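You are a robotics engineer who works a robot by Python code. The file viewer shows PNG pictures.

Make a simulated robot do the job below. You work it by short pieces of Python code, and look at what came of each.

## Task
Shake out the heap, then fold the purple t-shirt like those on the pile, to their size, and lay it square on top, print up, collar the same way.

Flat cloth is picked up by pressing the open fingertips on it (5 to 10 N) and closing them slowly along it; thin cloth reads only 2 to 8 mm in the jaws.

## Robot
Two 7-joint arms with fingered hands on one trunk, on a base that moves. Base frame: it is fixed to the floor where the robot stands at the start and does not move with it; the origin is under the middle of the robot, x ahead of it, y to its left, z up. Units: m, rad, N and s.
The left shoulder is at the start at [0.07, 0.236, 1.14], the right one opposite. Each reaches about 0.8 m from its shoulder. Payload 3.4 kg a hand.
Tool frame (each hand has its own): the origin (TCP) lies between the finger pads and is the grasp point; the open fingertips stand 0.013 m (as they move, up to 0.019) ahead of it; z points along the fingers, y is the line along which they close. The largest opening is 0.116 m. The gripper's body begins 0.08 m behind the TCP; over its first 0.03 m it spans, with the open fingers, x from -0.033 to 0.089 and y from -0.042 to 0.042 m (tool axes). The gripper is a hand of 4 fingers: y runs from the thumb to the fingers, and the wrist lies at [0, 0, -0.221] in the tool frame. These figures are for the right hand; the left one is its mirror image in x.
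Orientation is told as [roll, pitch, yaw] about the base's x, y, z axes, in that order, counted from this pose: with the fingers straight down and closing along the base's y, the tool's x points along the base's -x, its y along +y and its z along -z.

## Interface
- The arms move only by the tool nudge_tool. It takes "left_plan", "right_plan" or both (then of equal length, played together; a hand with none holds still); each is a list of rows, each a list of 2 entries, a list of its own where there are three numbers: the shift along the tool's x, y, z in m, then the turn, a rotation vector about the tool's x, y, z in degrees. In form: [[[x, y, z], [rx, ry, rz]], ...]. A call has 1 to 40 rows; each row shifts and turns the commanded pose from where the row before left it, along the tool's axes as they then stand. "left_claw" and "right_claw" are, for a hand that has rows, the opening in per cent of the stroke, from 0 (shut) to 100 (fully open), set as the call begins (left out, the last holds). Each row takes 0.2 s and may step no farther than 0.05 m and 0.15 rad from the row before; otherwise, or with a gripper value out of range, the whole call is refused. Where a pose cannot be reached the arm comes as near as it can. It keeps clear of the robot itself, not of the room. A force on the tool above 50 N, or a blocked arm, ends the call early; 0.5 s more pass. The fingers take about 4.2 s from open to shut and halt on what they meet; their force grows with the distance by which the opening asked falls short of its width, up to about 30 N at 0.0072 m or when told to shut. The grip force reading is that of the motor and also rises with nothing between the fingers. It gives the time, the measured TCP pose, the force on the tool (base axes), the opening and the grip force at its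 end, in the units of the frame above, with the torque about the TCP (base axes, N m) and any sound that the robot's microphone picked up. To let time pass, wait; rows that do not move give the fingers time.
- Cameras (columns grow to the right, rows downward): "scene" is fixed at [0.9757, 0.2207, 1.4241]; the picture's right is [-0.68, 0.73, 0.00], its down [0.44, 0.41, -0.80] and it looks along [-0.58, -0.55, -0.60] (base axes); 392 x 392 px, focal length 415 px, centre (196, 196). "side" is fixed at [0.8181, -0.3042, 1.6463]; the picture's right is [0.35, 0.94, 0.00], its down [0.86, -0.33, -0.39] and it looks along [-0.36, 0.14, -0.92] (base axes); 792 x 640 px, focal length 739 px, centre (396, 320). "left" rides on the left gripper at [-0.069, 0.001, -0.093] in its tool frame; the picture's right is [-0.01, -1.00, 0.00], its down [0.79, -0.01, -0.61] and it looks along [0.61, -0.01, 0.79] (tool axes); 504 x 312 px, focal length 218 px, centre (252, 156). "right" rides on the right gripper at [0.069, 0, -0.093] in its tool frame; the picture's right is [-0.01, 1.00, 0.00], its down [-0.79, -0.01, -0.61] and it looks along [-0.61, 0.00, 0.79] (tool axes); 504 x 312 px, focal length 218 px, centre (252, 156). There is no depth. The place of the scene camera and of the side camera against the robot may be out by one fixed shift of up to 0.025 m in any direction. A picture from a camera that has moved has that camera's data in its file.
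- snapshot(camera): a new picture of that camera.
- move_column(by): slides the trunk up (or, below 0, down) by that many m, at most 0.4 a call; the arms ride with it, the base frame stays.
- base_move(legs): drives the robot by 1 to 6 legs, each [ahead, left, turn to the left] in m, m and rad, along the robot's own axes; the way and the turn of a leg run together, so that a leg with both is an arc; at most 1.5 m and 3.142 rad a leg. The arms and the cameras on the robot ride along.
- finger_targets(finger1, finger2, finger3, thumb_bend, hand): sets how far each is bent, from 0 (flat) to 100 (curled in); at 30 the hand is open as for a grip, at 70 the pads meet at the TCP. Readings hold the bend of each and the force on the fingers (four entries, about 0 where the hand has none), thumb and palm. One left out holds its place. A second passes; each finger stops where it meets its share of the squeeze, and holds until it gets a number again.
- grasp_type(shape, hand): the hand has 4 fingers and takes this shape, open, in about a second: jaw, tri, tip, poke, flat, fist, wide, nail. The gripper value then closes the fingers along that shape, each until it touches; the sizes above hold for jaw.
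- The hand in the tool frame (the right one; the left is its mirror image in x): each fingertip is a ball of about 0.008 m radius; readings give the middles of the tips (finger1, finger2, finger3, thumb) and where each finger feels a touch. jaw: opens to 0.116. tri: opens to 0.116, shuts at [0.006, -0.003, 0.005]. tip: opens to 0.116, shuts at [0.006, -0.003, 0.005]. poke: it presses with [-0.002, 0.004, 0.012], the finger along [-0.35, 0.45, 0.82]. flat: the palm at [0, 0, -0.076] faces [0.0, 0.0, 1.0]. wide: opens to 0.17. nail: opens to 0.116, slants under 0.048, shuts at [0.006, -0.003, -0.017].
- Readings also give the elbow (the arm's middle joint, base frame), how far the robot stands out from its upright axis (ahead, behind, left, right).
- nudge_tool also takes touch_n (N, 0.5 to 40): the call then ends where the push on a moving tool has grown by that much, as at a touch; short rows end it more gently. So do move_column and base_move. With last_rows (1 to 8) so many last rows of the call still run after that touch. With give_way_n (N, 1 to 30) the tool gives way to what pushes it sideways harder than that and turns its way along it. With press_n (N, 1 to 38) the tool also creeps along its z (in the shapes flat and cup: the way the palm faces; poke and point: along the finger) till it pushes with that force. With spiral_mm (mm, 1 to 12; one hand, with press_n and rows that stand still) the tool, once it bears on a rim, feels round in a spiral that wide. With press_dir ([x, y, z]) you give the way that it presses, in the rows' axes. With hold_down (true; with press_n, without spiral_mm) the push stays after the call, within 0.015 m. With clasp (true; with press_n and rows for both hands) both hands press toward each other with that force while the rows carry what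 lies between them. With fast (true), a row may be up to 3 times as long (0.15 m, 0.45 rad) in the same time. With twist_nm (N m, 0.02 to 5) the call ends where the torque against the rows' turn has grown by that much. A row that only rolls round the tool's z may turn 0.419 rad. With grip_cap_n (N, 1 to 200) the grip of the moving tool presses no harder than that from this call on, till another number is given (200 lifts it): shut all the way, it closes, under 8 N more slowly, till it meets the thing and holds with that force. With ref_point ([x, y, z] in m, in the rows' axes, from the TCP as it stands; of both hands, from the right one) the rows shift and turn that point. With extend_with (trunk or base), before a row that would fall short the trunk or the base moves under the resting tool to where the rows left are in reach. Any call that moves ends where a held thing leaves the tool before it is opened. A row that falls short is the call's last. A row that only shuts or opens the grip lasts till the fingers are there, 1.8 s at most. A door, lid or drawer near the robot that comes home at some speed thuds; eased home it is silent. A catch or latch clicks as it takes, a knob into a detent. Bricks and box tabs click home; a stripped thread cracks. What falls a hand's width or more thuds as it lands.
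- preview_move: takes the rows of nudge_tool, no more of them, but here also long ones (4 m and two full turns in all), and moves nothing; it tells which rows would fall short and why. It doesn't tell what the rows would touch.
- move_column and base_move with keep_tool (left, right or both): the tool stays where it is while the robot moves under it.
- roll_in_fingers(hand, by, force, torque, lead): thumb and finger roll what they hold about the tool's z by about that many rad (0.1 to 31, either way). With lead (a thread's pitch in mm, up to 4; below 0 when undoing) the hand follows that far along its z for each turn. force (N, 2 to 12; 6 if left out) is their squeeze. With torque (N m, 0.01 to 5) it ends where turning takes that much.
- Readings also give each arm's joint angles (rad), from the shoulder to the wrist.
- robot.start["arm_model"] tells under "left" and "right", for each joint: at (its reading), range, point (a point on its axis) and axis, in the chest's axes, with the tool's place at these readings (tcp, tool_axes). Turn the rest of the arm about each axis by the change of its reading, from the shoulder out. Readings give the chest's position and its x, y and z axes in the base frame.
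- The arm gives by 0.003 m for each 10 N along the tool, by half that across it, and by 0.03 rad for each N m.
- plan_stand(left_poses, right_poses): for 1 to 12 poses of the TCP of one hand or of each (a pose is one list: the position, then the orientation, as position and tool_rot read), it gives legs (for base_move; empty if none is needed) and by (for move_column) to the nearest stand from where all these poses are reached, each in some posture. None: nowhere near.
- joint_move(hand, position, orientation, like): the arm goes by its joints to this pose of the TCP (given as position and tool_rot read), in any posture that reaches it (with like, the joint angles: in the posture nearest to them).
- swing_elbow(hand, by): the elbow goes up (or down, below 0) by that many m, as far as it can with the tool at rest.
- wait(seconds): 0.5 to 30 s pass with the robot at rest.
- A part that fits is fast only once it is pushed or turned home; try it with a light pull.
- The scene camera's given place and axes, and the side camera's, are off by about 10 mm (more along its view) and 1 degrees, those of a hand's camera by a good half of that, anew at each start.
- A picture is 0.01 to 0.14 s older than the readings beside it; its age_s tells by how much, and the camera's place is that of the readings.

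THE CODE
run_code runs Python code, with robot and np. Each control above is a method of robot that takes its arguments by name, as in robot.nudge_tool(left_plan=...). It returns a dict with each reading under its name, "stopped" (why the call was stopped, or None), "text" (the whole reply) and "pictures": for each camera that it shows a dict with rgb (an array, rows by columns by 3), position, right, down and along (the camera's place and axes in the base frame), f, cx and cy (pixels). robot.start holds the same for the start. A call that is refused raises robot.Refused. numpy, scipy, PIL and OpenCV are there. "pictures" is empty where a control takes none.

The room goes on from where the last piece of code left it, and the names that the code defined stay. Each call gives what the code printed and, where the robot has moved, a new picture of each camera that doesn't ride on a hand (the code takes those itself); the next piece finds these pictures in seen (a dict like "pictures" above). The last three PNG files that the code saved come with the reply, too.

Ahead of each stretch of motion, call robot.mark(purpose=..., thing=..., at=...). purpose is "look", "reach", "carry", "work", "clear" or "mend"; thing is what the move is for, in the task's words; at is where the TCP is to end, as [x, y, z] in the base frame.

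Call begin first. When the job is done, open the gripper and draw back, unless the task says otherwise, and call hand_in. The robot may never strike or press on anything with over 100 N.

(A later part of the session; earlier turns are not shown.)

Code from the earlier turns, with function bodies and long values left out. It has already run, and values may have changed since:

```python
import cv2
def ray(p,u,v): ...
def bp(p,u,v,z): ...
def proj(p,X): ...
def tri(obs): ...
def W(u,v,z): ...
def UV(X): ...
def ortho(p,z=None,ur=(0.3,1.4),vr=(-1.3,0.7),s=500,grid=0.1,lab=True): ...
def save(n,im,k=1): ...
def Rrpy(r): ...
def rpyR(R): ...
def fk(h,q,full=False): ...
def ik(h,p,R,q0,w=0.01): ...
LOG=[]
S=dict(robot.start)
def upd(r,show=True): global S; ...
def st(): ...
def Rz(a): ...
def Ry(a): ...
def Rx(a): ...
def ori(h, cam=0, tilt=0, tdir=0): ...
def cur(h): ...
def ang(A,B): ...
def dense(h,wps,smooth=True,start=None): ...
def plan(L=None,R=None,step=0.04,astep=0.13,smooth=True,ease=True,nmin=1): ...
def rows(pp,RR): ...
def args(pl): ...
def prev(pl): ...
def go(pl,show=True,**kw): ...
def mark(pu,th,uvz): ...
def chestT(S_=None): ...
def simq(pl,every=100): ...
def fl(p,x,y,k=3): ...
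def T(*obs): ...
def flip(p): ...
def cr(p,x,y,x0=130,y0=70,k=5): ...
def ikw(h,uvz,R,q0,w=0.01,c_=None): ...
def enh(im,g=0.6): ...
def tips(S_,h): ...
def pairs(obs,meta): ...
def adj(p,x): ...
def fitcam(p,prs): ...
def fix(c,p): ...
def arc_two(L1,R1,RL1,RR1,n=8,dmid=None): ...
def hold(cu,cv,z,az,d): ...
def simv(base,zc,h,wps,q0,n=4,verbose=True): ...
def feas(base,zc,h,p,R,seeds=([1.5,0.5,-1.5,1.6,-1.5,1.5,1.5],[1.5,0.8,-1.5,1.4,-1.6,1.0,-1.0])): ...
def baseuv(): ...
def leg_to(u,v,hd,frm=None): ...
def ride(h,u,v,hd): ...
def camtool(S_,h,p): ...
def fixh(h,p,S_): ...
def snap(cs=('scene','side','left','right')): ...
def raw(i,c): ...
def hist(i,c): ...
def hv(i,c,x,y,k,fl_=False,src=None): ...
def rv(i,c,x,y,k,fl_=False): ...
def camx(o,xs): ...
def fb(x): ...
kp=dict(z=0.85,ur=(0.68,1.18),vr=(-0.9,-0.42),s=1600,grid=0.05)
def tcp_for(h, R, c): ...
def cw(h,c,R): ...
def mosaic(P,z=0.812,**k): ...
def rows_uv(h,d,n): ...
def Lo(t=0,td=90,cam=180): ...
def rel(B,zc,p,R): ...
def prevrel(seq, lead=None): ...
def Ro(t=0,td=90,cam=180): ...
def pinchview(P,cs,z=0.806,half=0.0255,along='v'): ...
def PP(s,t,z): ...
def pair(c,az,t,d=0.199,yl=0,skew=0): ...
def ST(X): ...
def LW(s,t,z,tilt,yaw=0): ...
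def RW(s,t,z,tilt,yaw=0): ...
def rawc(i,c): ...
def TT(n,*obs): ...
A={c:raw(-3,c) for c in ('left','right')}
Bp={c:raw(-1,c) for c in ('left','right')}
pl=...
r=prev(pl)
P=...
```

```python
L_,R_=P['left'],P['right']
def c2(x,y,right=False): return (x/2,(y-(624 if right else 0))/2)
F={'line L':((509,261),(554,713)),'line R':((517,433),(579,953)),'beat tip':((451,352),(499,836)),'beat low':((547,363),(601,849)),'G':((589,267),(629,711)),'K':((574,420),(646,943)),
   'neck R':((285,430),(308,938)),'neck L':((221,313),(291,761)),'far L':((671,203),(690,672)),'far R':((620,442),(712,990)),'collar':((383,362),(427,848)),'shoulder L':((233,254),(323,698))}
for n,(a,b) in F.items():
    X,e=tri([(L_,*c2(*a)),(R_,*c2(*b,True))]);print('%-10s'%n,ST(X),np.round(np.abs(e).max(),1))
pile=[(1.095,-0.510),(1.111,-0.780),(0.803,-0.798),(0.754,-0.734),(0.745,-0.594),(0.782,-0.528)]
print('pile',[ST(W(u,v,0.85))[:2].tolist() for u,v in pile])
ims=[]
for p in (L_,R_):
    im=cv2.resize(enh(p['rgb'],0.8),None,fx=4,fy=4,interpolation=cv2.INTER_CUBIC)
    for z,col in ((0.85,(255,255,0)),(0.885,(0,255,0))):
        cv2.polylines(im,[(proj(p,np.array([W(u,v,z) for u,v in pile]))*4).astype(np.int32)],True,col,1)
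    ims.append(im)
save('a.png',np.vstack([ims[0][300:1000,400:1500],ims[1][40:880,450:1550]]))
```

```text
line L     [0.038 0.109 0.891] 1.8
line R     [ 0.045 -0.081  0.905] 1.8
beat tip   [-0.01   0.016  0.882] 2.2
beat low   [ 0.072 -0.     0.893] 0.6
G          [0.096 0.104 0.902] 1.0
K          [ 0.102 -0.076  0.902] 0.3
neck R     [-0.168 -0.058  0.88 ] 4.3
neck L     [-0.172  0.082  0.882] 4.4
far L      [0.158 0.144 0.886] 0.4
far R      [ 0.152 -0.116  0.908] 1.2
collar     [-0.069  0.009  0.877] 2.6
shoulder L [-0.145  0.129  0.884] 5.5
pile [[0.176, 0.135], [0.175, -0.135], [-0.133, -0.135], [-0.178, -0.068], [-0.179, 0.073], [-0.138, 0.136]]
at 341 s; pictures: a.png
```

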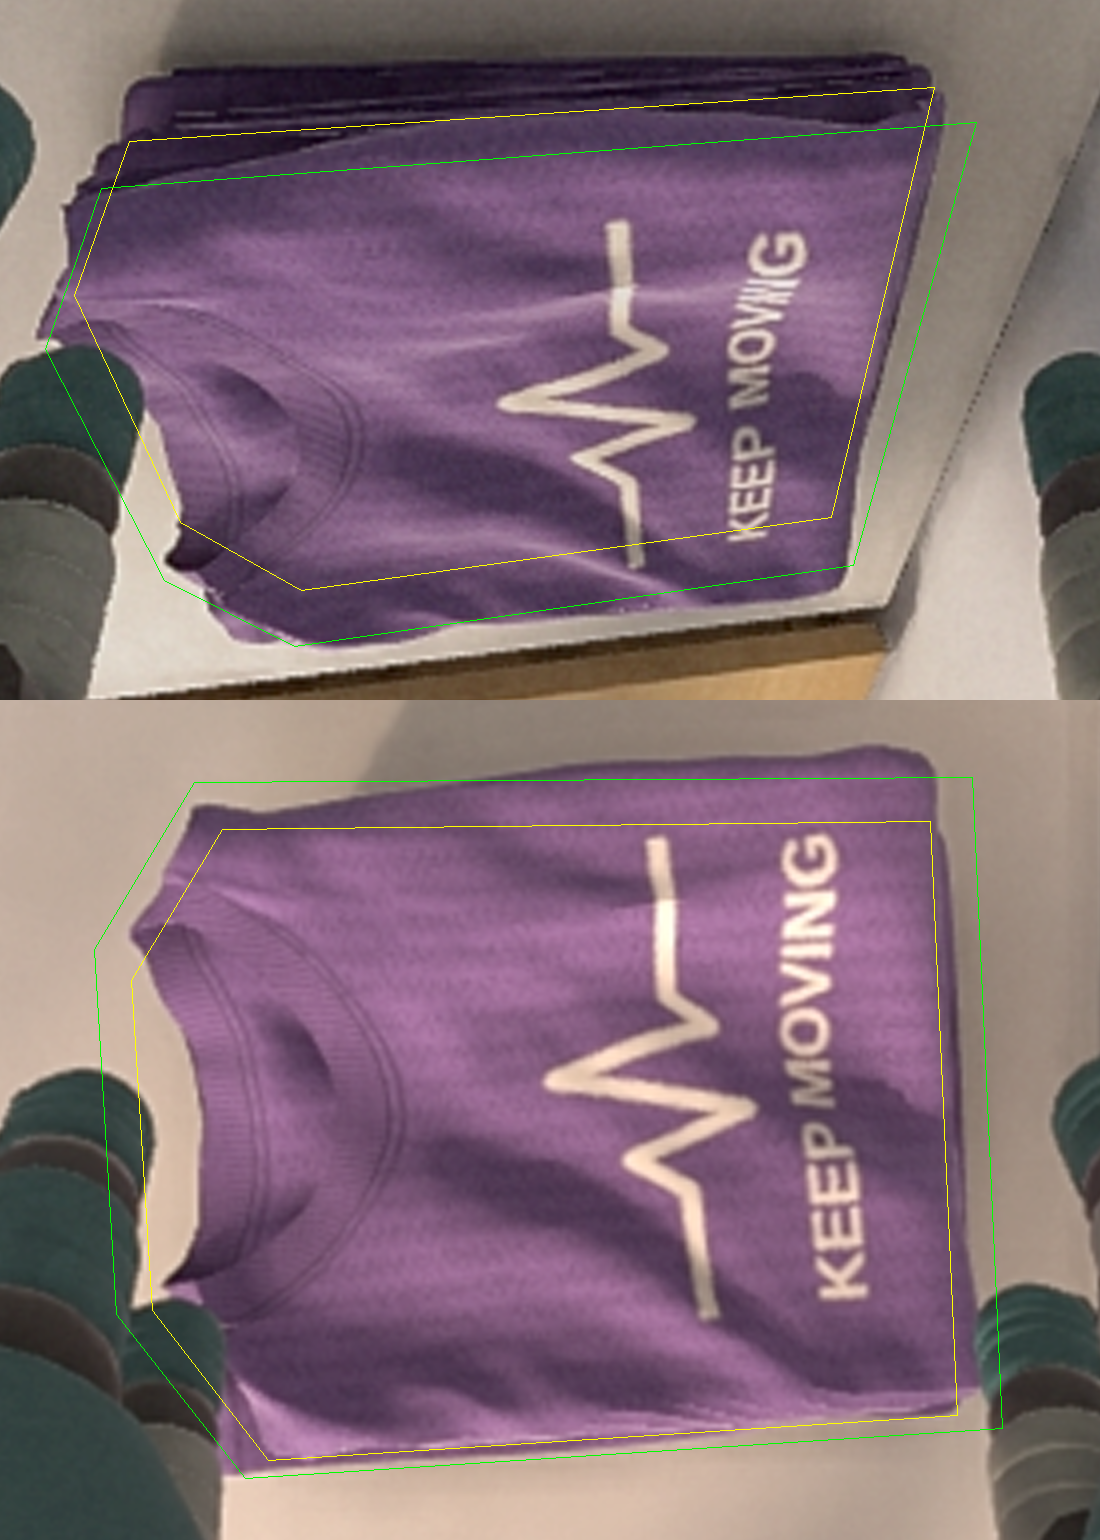

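```python
mark('work','purple t-shirt',PP(0.135,0,0.87))
pl=plan(L=[LW(0.135,0.107,1.05,35)],R=[RW(0.135,-0.092,1.055,35)],step=0.03,astep=0.1)
r=prev(pl);simq(pl)
for h,w in (('left',LW),('right',RW)):
    t=0.107 if h=='left' else -0.092
    simv(tuple(baseuv()),1.126,h,[w(0.135,t,0.93,35),w(0.135,t,0.855,35)],[1.6,0.3,-1.6,1.0,-2.1,1.2,0.9 if h=='left' else -2.4])
```

```text
rows 9
every row is in reach
left fingertips at the last pose, as now bent (base frame): [[0.822, -0.78, 1.008], [0.814, -0.817, 1.008], [0.919, -0.84, 1.084], [0.927, -0.803, 1.084]]
right fingertips at the last pose, as now bent (base frame): [[0.885, -0.998, 1.089], [0.877, -1.035, 1.089], [0.772, -1.012, 1.014], [0.78, -0.976, 1.014]]
left end [ 1.54  0.2  -1.56  0.98 -2.1   1.19  1.  ] maxerr 0.0
right end [ 1.71  0.26 -1.9   0.92 -1.64  0.9  -2.49] maxerr 0.0
   l [ 1.06 -0.54  0.93] q [ 1.55  0.18 -1.59  0.93 -2.07  1.16  0.98] err 0.000 reach 0.542 wrist(ch) [ 0.58  0.07 -0.01] elb z 1.12
   l [ 1.06 -0.54  0.86] q [ 1.45  0.14 -1.69  0.85 -2.09  1.02  1.03] err 0.000 reach 0.549 wrist(ch) [ 0.58  0.07 -0.09] elb z 1.09
   r [ 1.07 -0.74  0.93] q [ 1.51  0.25 -1.5   0.85 -1.96  1.04 -2.57] err 0.000 reach 0.549 wrist(ch) [ 0.61 -0.13 -0.01] elb z 1.11
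   r [ 1.07 -0.74  0.86] q [ 1.38  0.21 -1.5   0.77 -2.04  0.92 -2.57] err 0.000 reach 0.557 wrist(ch) [ 0.61 -0.13 -0.09] elb z 1.08
at 341 s; pictures: scene, side
```

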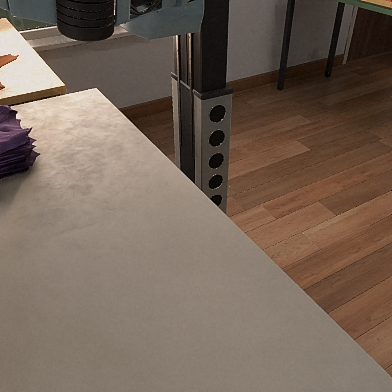

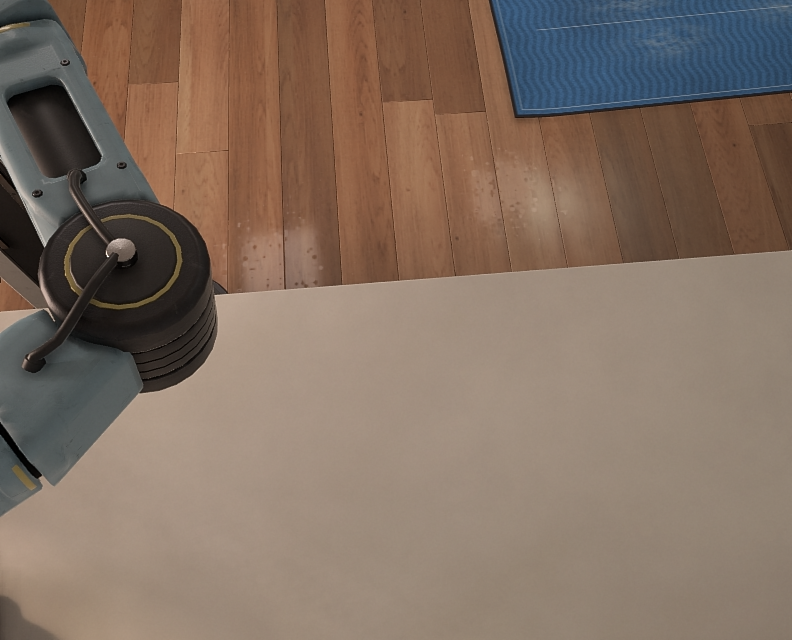

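```python
pl=plan(L=[LW(0.135,0.107,1.06,35)],R=[RW(0.135,-0.09,1.06,35)],step=0.012,astep=0.06)
r=prev(pl)
if 'every row is in reach' in r['text']:
    go(pl,left_claw=2,right_claw=2)
    upd(robot.move_column(by=-0.12))
    P=snap(('left','right'));Pb=P
    save('a.png',np.vstack([enh(P['left']['rgb'],0.8),enh(P['right']['rgb'],0.8)]),2)
    if max(S['left_grip_width'],S['right_grip_width'])<0.012:
        pl=plan(L=[LW(0.135,0.107,0.852,35)],R=[RW(0.135,-0.09,0.852,35)],step=0.008,ease=False)
        r=prev(pl)
        if 'every row is in reach' in r['text']:
            go(pl,touch_n=6)
            P=snap(('left','right'))
            save('c.png',np.vstack([enh(P['left']['rgb'],0.8),enh(P['right']['rgb'],0.8)]),2)
```

```text
rows 15
every row is in reach
left fingertips at the last pose, as now bent (base frame): [[0.822, -0.779, 1.018], [0.814, -0.816, 1.018], [0.919, -0.84, 1.094], [0.927, -0.803, 1.094]]
right fingertips at the last pose, as now bent (base frame): [[0.885, -0.996, 1.095], [0.877, -1.033, 1.095], [0.773, -1.01, 1.019], [0.78, -0.974, 1.019]]
t 345.2 stopped None base [0.1693, -0.6593, -0.331] chest [ 0.351 -0.588  1.246]
  left uvz [ 1.0564 -0.5401  1.0598] z [ 0.57  0.04 -0.82] x [ 0.06 -1.   -0.01] F [0.2, -0.3, -1.1] w 0.0015 gf 0.1 q [ 1.52  0.21 -1.49  1.01 -2.15  1.24  0.99] elb [ 0.7  -0.34  1.24]
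  right uvz [ 1.0691 -0.738   1.0599] z [ 0.57  0.04 -0.82] x [-0.06  1.    0.  ] F [0.9, 0.6, -0.1] w 0.0015 gf 0.1 q [ 1.72  0.27 -1.88  0.94 -1.66  0.92 -2.48] elb [ 0.67 -0.89  1.28]
t 347.2 stopped None base [0.1693, -0.6593, -0.331] chest [ 0.35  -0.588  1.125]
  left uvz [ 1.0566 -0.5402  0.9405] z [ 0.57  0.04 -0.82] x [ 0.06 -1.   -0.01] F [0.6, -0.5, -1.0] w 0.0019 gf 0.1 q [ 1.55  0.21 -1.53  1.   -2.12  1.23  0.99] elb [ 0.7  -0.34  1.12]
  right uvz [ 1.0685 -0.7381  0.9409] z [ 0.57  0.04 -0.82] x [-0.06  1.    0.  ] F [1.6, 0.4, 0.2] w 0.0009 gf 0.1 q [ 1.72  0.27 -1.89  0.94 -1.65  0.92 -2.48] elb [ 0.67 -0.89  1.16]
rows 12
every row is in reach
left fingertips at the last pose, as now bent (base frame): [[0.867, -0.79, 0.843], [0.858, -0.827, 0.842], [0.873, -0.83, 0.853], [0.881, -0.793, 0.853]]
right fingertips at the last pose, as now bent (base frame): [[0.841, -0.985, 0.853], [0.832, -1.022, 0.853], [0.816, -1.018, 0.842], [0.825, -0.983, 0.842]]
t 350.4 stopped stopped in row 9 (left hand): the force on the tool changed by as much as was asked; the commanded pose now lies on the row's line, as far along as the tool got base [0.1693, -0.6593, -0.331] chest [ 0.348 -0.588  1.125]
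  left uvz [ 1.0556 -0.5411  0.8882] z [ 0.58  0.04 -0.82] x [ 0.06 -1.    0.  ] F [0.8, 0.5, 3.5] w 0.0025 gf 0.0 q [ 1.46  0.2  -1.57  0.98 -2.18  1.14  1.04] elb [ 0.7  -0.34  1.1 ]
  right uvz [ 1.0675 -0.7368  0.8858] z [ 0.57  0.04 -0.82] x [-0.06  1.    0.  ] F [0.6, 0.3, 3.8] w 0.0022 gf 0.0 q [ 1.63  0.24 -1.92  0.91 -1.7   0.83 -2.44] elb [ 0.67 -0.88  1.13]
at 351 s; pictures: scene, side, a.png, c.png
```

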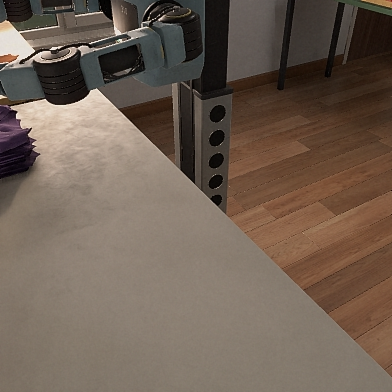

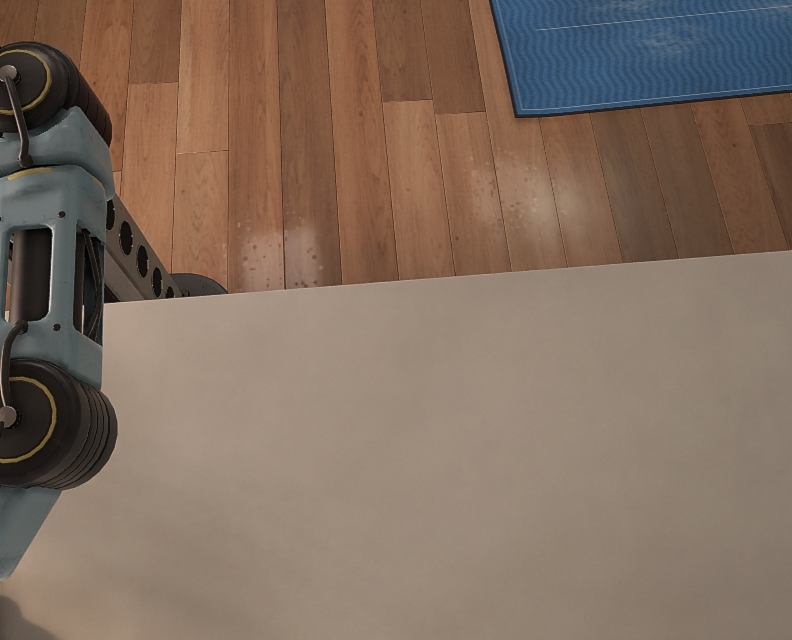

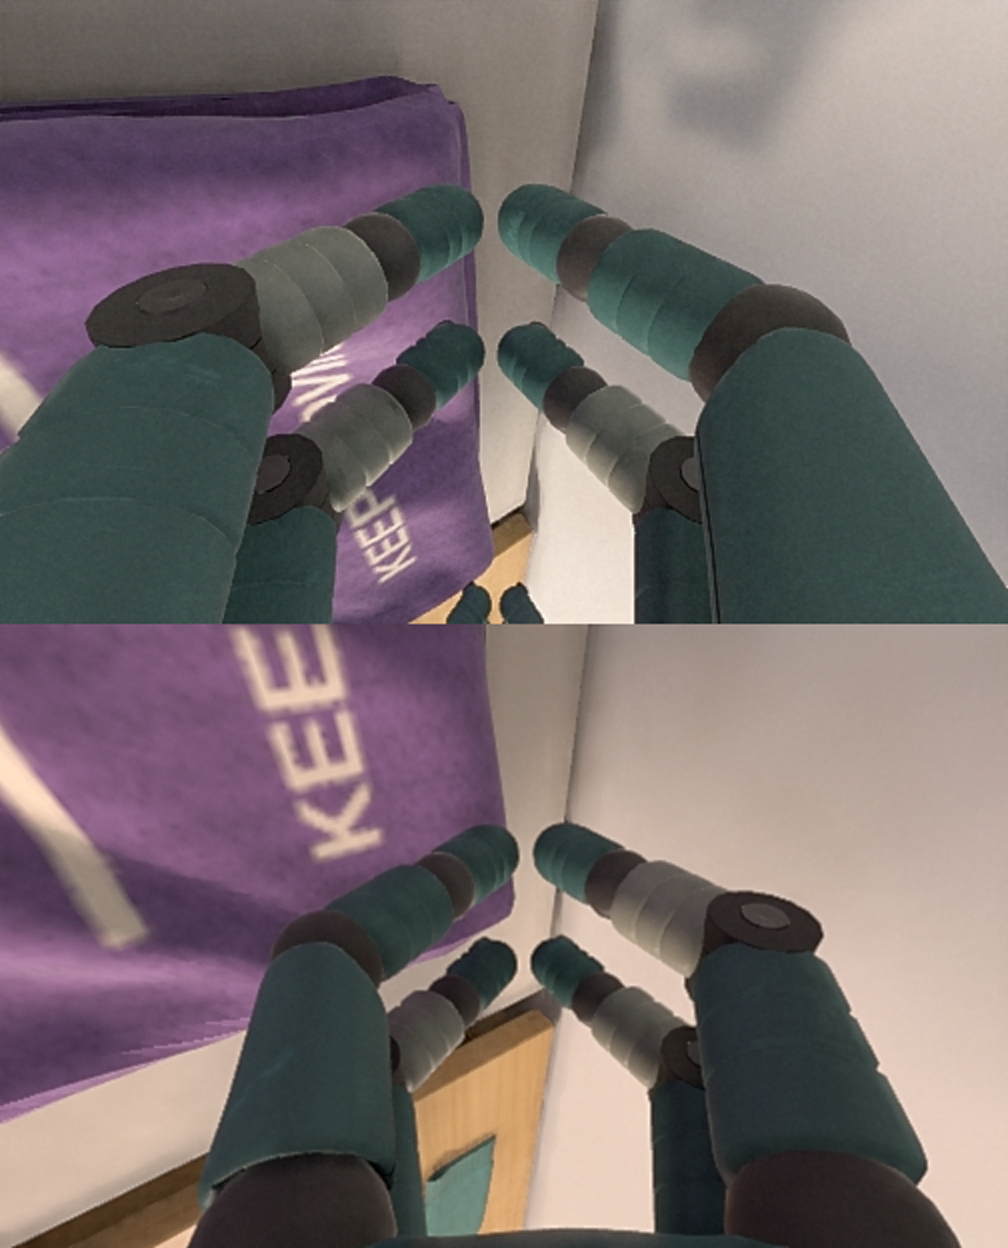

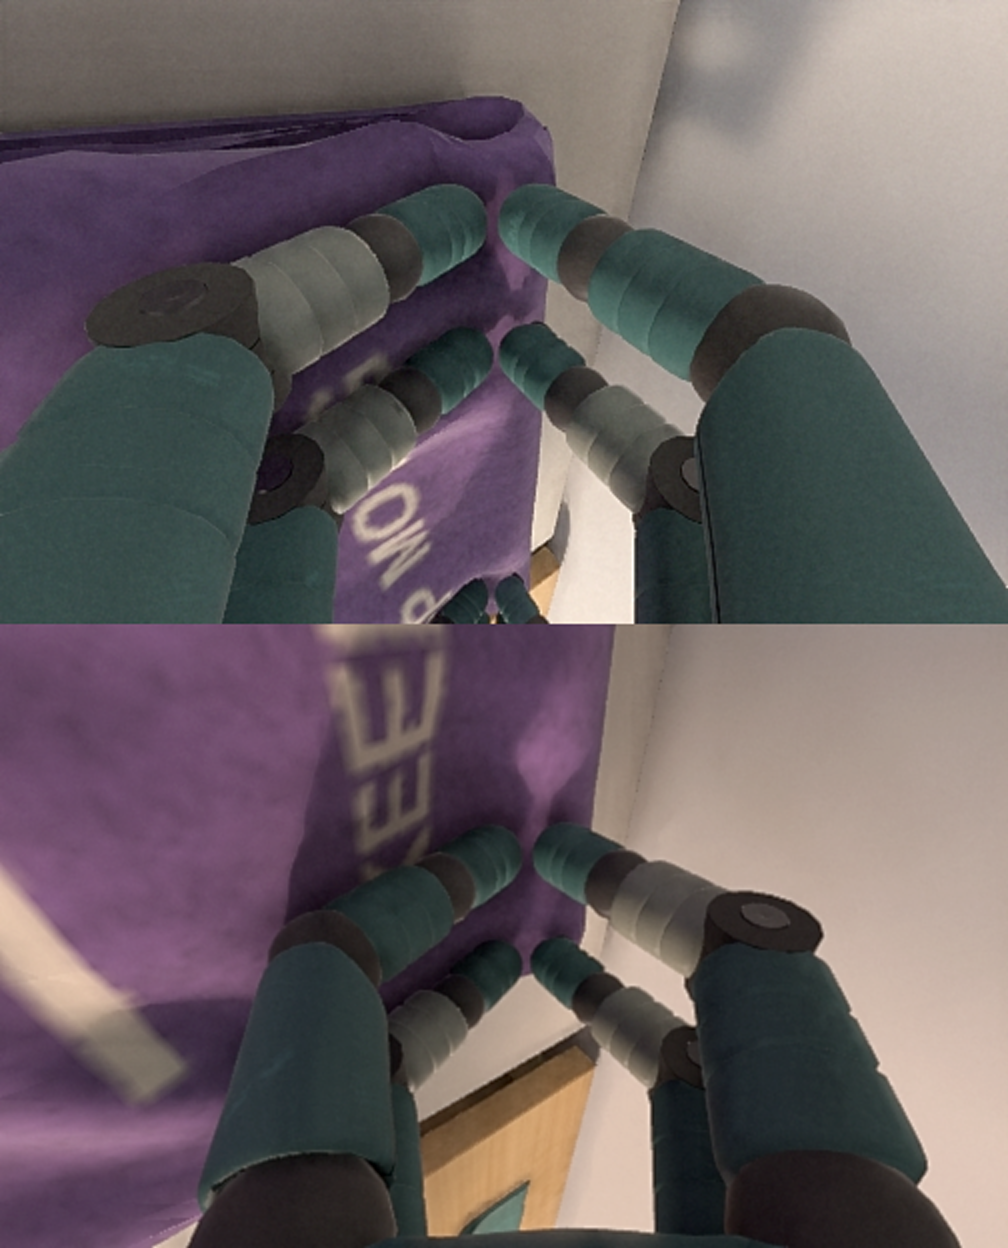

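```python
mark('clear','purple t-shirt',PP(-0.05,0,1.05))
pl=plan(L=[LW(0.135,0.107,0.94,35)],R=[RW(0.135,-0.09,0.94,35)],step=0.014)
r=prev(pl)
if 'every row is in reach' in r['text']:
    go(pl)
    P=snap(('left','right'));Pa=P
    save('c.png',np.vstack([np.hstack([enh(Pb[c]['rgb'][:,:330],0.8),enh(Pa[c]['rgb'][:,:330],0.8)]) for c in ('left','right')]),2)
```

```text
rows 4
every row is in reach
left fingertips at the last pose, as now bent (base frame): [[0.867, -0.789, 0.93], [0.86, -0.826, 0.93], [0.875, -0.83, 0.94], [0.883, -0.793, 0.94]]
right fingertips at the last pose, as now bent (base frame): [[0.841, -0.986, 0.941], [0.833, -1.023, 0.941], [0.818, -1.02, 0.931], [0.826, -0.983, 0.93]]
t 352.0 stopped None base [0.1693, -0.6593, -0.331] chest [ 0.35  -0.588  1.125]
  left uvz [ 1.0568 -0.5406  0.9375] z [ 0.57  0.03 -0.82] x [ 0.06 -1.    0.  ] F [0.8, -0.2, -1.9] w 0.0025 gf 0.1 q [ 1.54  0.21 -1.52  1.   -2.11  1.22  0.98] elb [ 0.7  -0.34  1.12]
  right uvz [ 1.069  -0.7379  0.9386] z [ 0.57  0.03 -0.82] x [-0.05  1.   -0.  ] F [1.5, 0.7, -0.2] w 0.0025 gf 0.0 q [ 1.71  0.26 -1.88  0.93 -1.66  0.92 -2.47] elb [ 0.67 -0.89  1.16]
at 352 s; pictures: scene, side, c.png
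```

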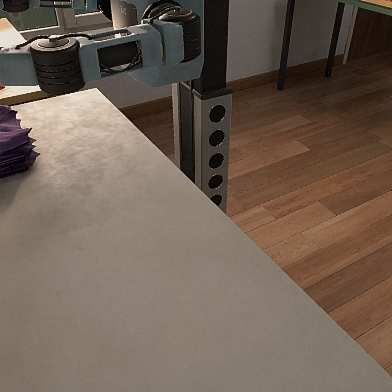

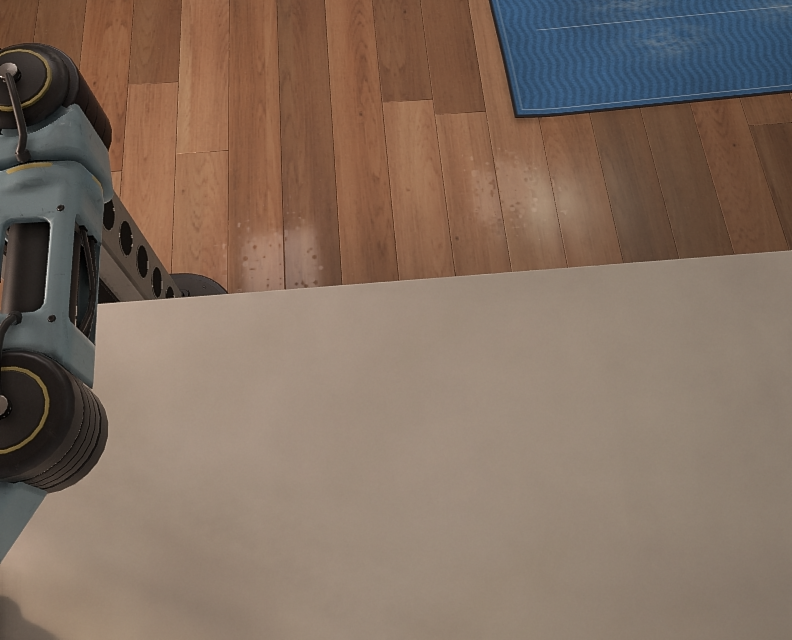

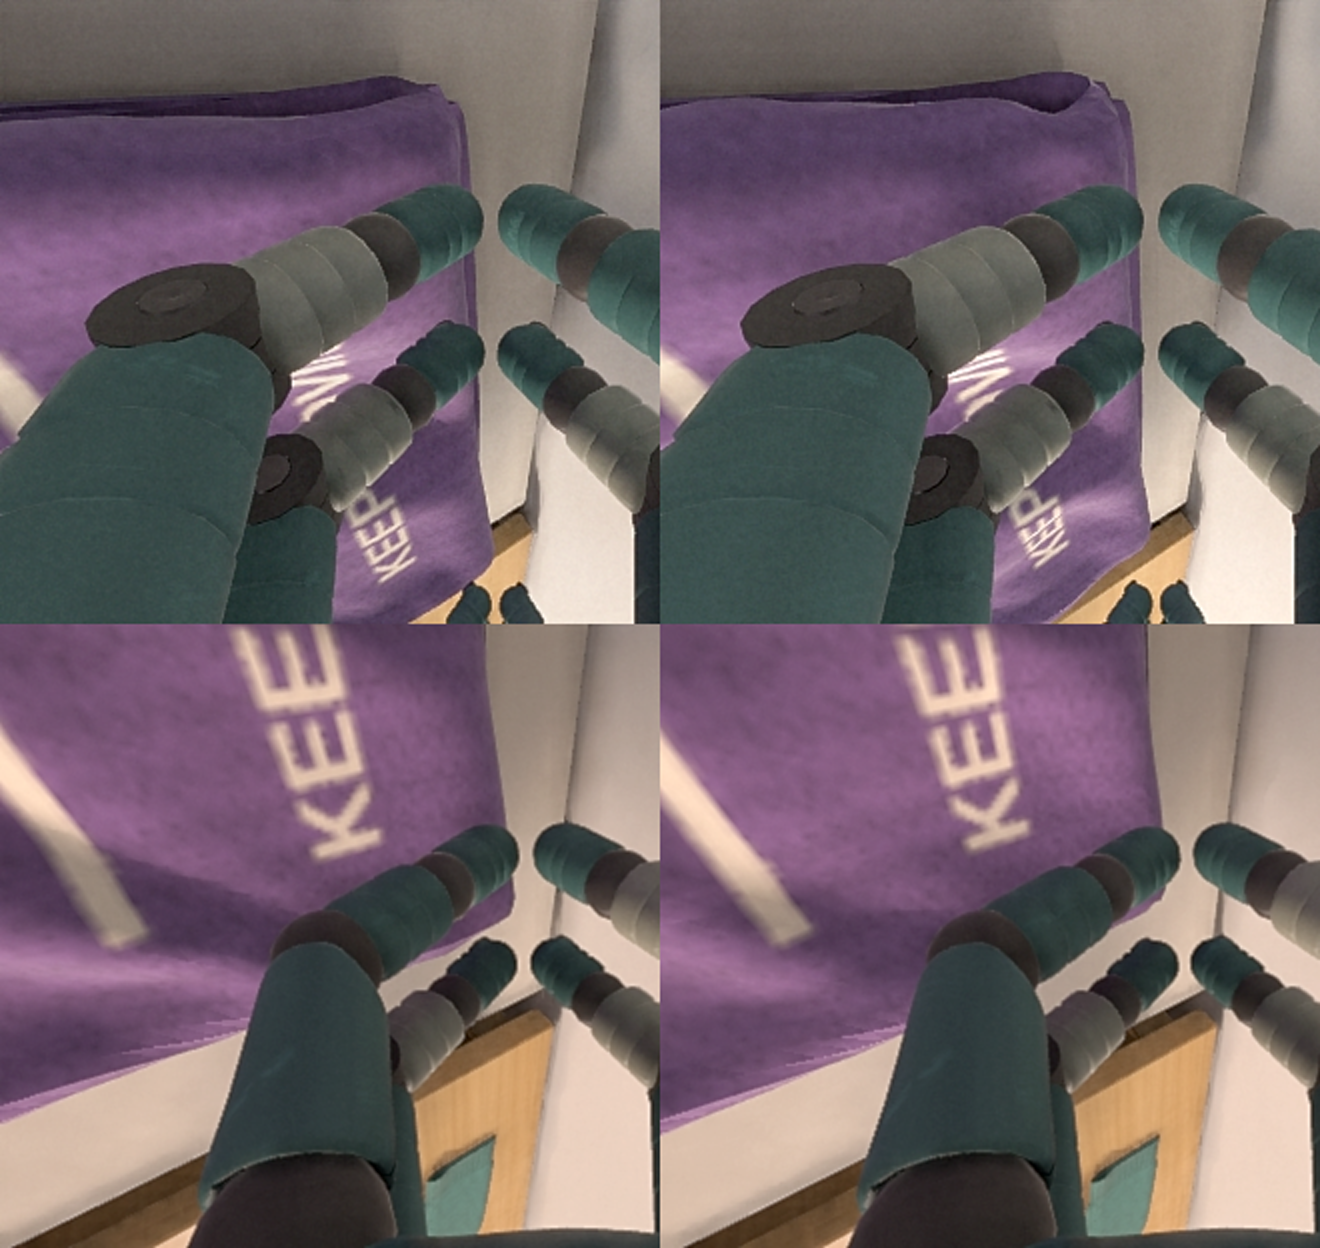

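```python
TT('K before',(Pb['left'],395/2,575/2),(Pb['right'],347/2,226/2))
TT('K after',(Pa['left'],392/2,560/2),(Pa['right'],335/2,218/2))
mark('clear','purple t-shirt',(0.78,-0.44,1.08))
pl=plan(L=[((1.01,-0.52,1.02),ori('left',-87,32,3)),((0.79,-0.44,1.08),ori('left',-87,22,3))],
        R=[((1.02,-0.735,1.03),ori('right',-87,33,20)),((0.79,-0.73,1.11),ori('right',-80,38,62))],step=0.028,astep=0.09)
r=prev(pl);simq(pl)
if 'every row is in reach' in r['text']:
    go(pl,left_claw=100,right_claw=100)
    P=snap();Pfin=P
    save('c.png',np.vstack([enh(P['left']['rgb'],0.8),enh(P['right']['rgb'],0.8)]),2)
    k=dict(kp,z=0.885)
    save('a.png',np.hstack([enh(ortho(P['left'],**k),0.8),enh(ortho(P['right'],**k),0.8)]))
```

```text
K before [ 0.102 -0.073  0.902] [ 1.035 -0.722  0.902] [[np.float64(6.5), np.float64(-2.1)], [np.float64(-13.6), np.float64(1.3)]]
K after [ 0.103 -0.073  0.893] [ 1.035 -0.722  0.893] [[np.float64(5.5), np.float64(-1.9)], [np.float64(-11.2), np.float64(1.3)]]
rows 13
every row is in reach
left fingertips at the last pose, as now bent (base frame): [[0.636, -0.619, 1.073], [0.627, -0.656, 1.071], [0.645, -0.66, 1.079], [0.653, -0.623, 1.079]]
right fingertips at the last pose, as now bent (base frame): [[0.572, -0.902, 1.121], [0.572, -0.935, 1.102], [0.555, -0.931, 1.095], [0.554, -0.899, 1.114]]
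left end [ 1.79  0.88 -1.25  2.12 -1.57  1.83  1.32] maxerr 0.0
right end [ 1.88  1.09 -1.4   2.01 -1.14  1.25 -2.38] maxerr 0.0
t 355.8 stopped None base [0.1693, -0.6593, -0.331] chest [ 0.349 -0.588  1.126]
  left uvz [ 0.7885 -0.4399  1.0799] z [ 0.38  0.02 -0.92] x [ 0.05 -1.   -0.  ] F [0.4, 0.1, -0.5] w 0.1159 gf 0.1 q [ 1.83  0.9  -1.29  2.14 -1.56  1.8   1.33] elb [ 0.62 -0.17  1.18]
  right uvz [ 0.7907 -0.73    1.1114] z [ 0.28  0.54 -0.79] x [-0.25  0.84  0.48] F [1.0, -0.5, 0.2] w 0.115 gf 0.0 q [ 1.98  1.08 -1.5   2.   -1.1   1.22 -2.4 ] elb [ 0.53 -1.06  1.19]
at 356 s; pictures: scene, side, c.png, a.png
```

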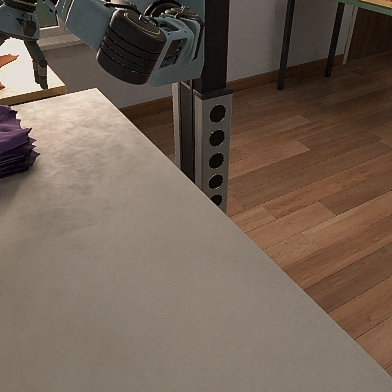

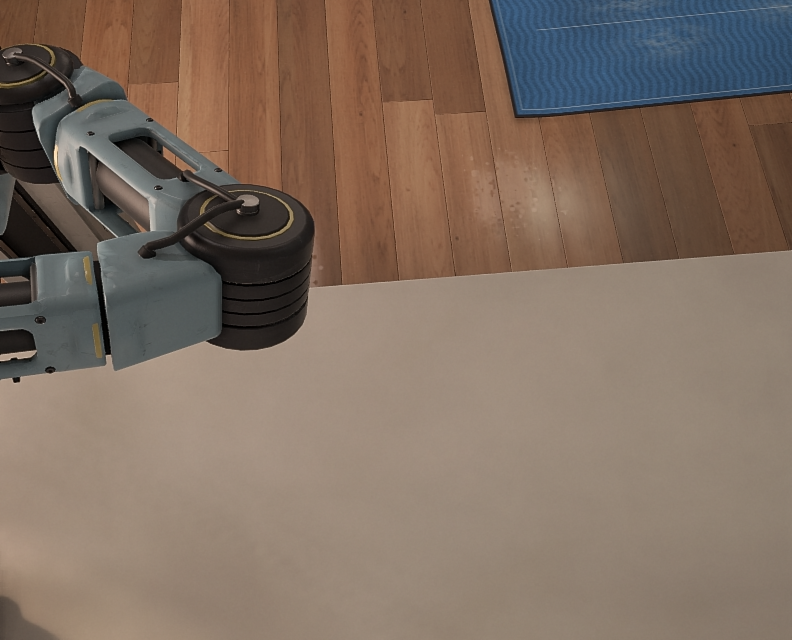

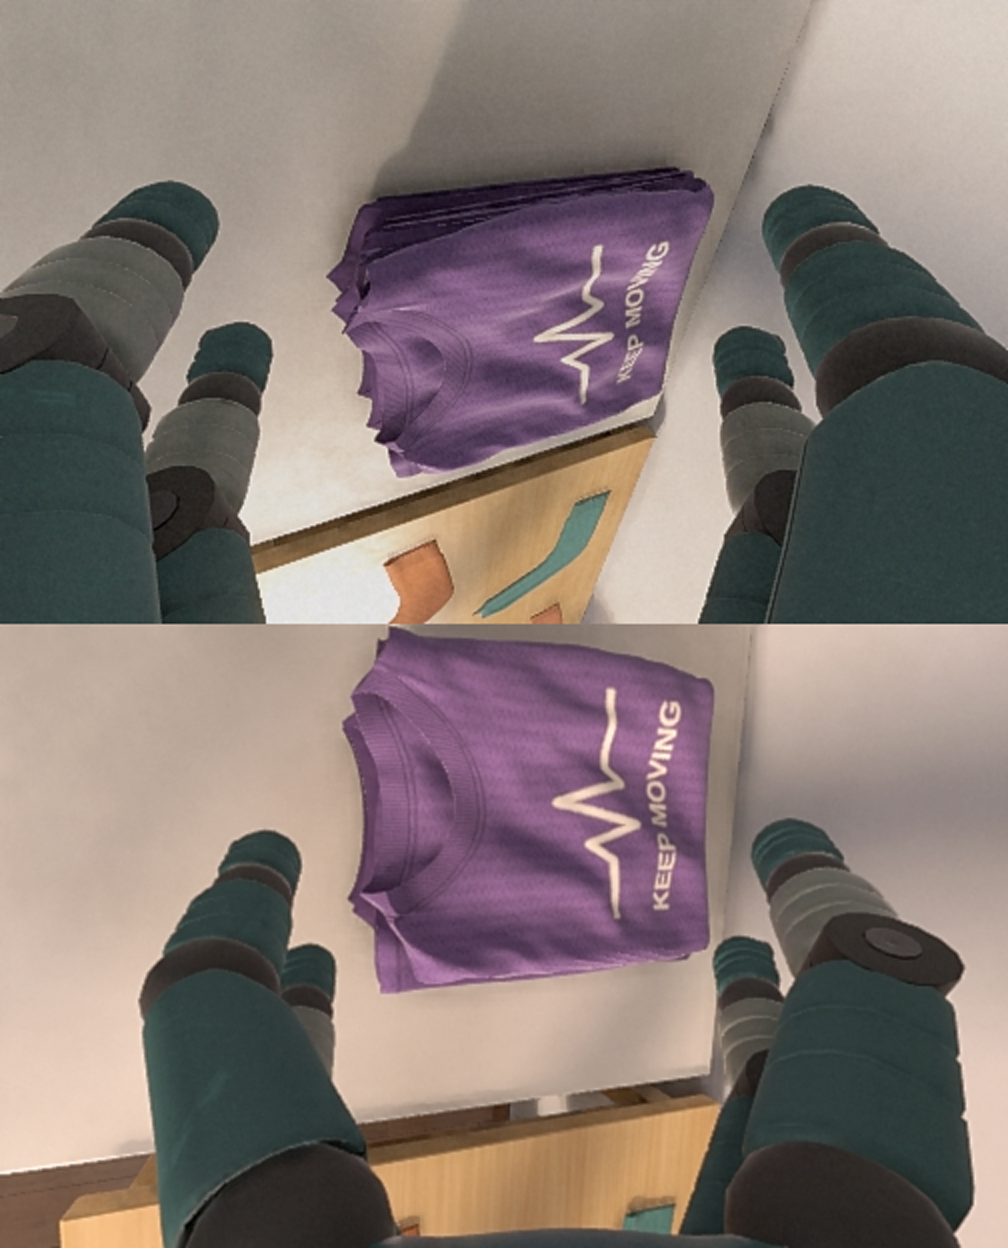

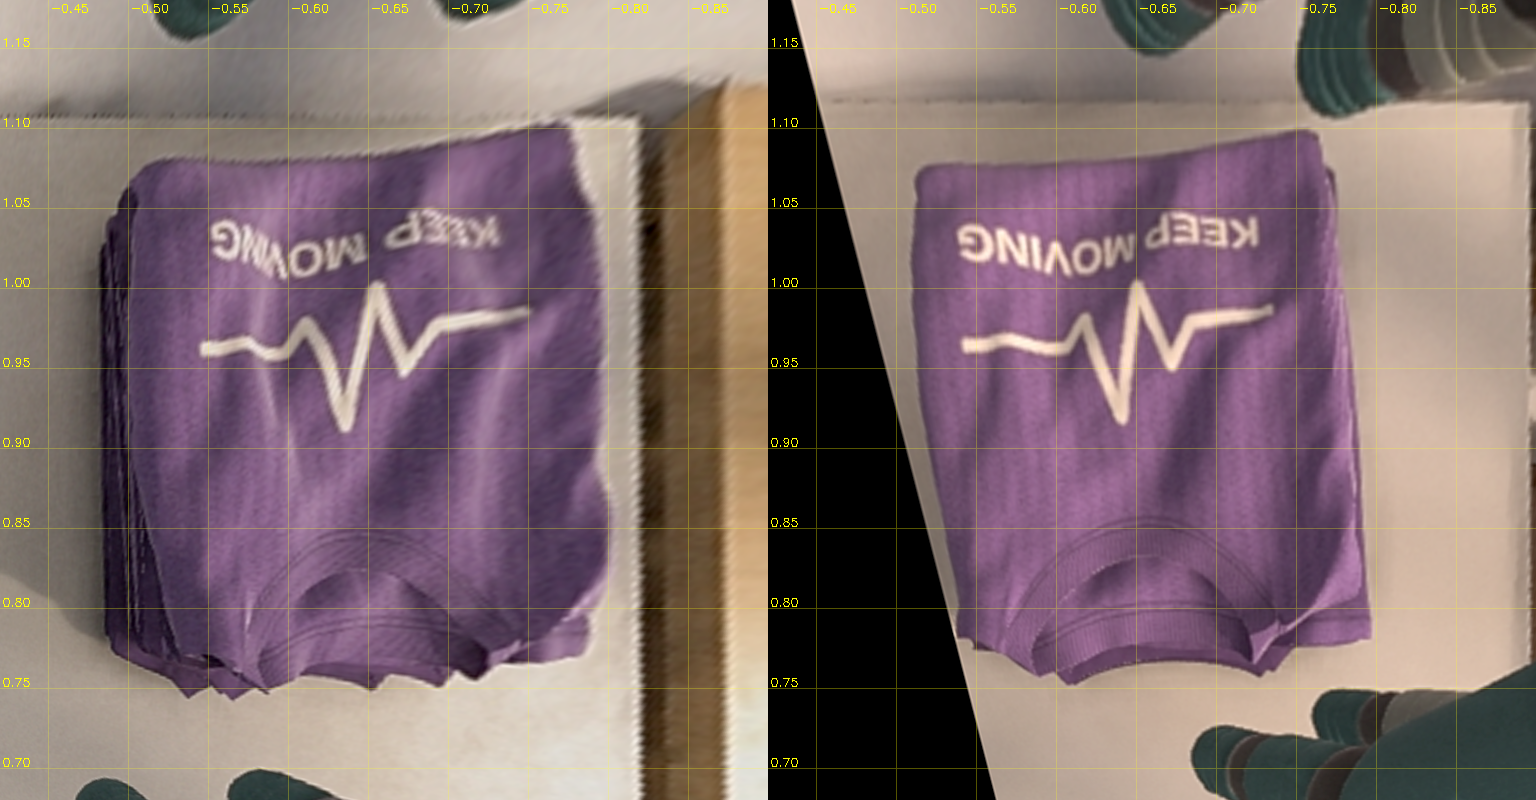

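```python
L_,R_=Pfin['left'],Pfin['right']
F={'line L':((598,247),(611,689)),'line R':((582,403),(616,917)),'beat tip':((537,339),(554,803)),'G':((658,244),(670,703)),'K':((622,382),(661,908)),
   'neck L':((345,331),(353,699)),'neck R':((377,443),(361,900)),'far L':((711,195),(712,686)),'far R':((662,391),(708,948)),'hem R':((398,476),(382,992))}
for n,(a,b) in F.items():
    X,e=tri([(L_,*c2(*a)),(R_,*c2(*b,True))]);print('%-10s'%n,ST(X),np.round(np.abs(e).max(),1))
print('pile',[ST(W(u,v,0.85))[:2].tolist() for u,v in pile])
print([l.get('sound') for l in LOG if l.get('sound')])
```

```text
line L     [0.039 0.109 0.889] 0.7
line R     [ 0.042 -0.081  0.897] 0.7
beat tip   [-0.009  0.015  0.881] 0.7
G          [0.097 0.104 0.895] 0.2
K          [ 0.096 -0.075  0.892] 0.4
neck L     [-0.17   0.077  0.881] 3.9
neck R     [-0.171 -0.062  0.88 ] 3.4
far L      [0.16  0.133 0.88 ] 0.0
far R      [ 0.16  -0.116  0.891] 1.1
hem R      [-0.159 -0.133  0.874] 3.8
pile [[0.176, 0.135], [0.175, -0.135], [-0.133, -0.135], [-0.178, -0.068], [-0.179, 0.073], [-0.138, 0.136]]
[]
at 356 s; pictures: none, as the robot has not moved
```

Request:
hand_in()

```text
Handed in.
```

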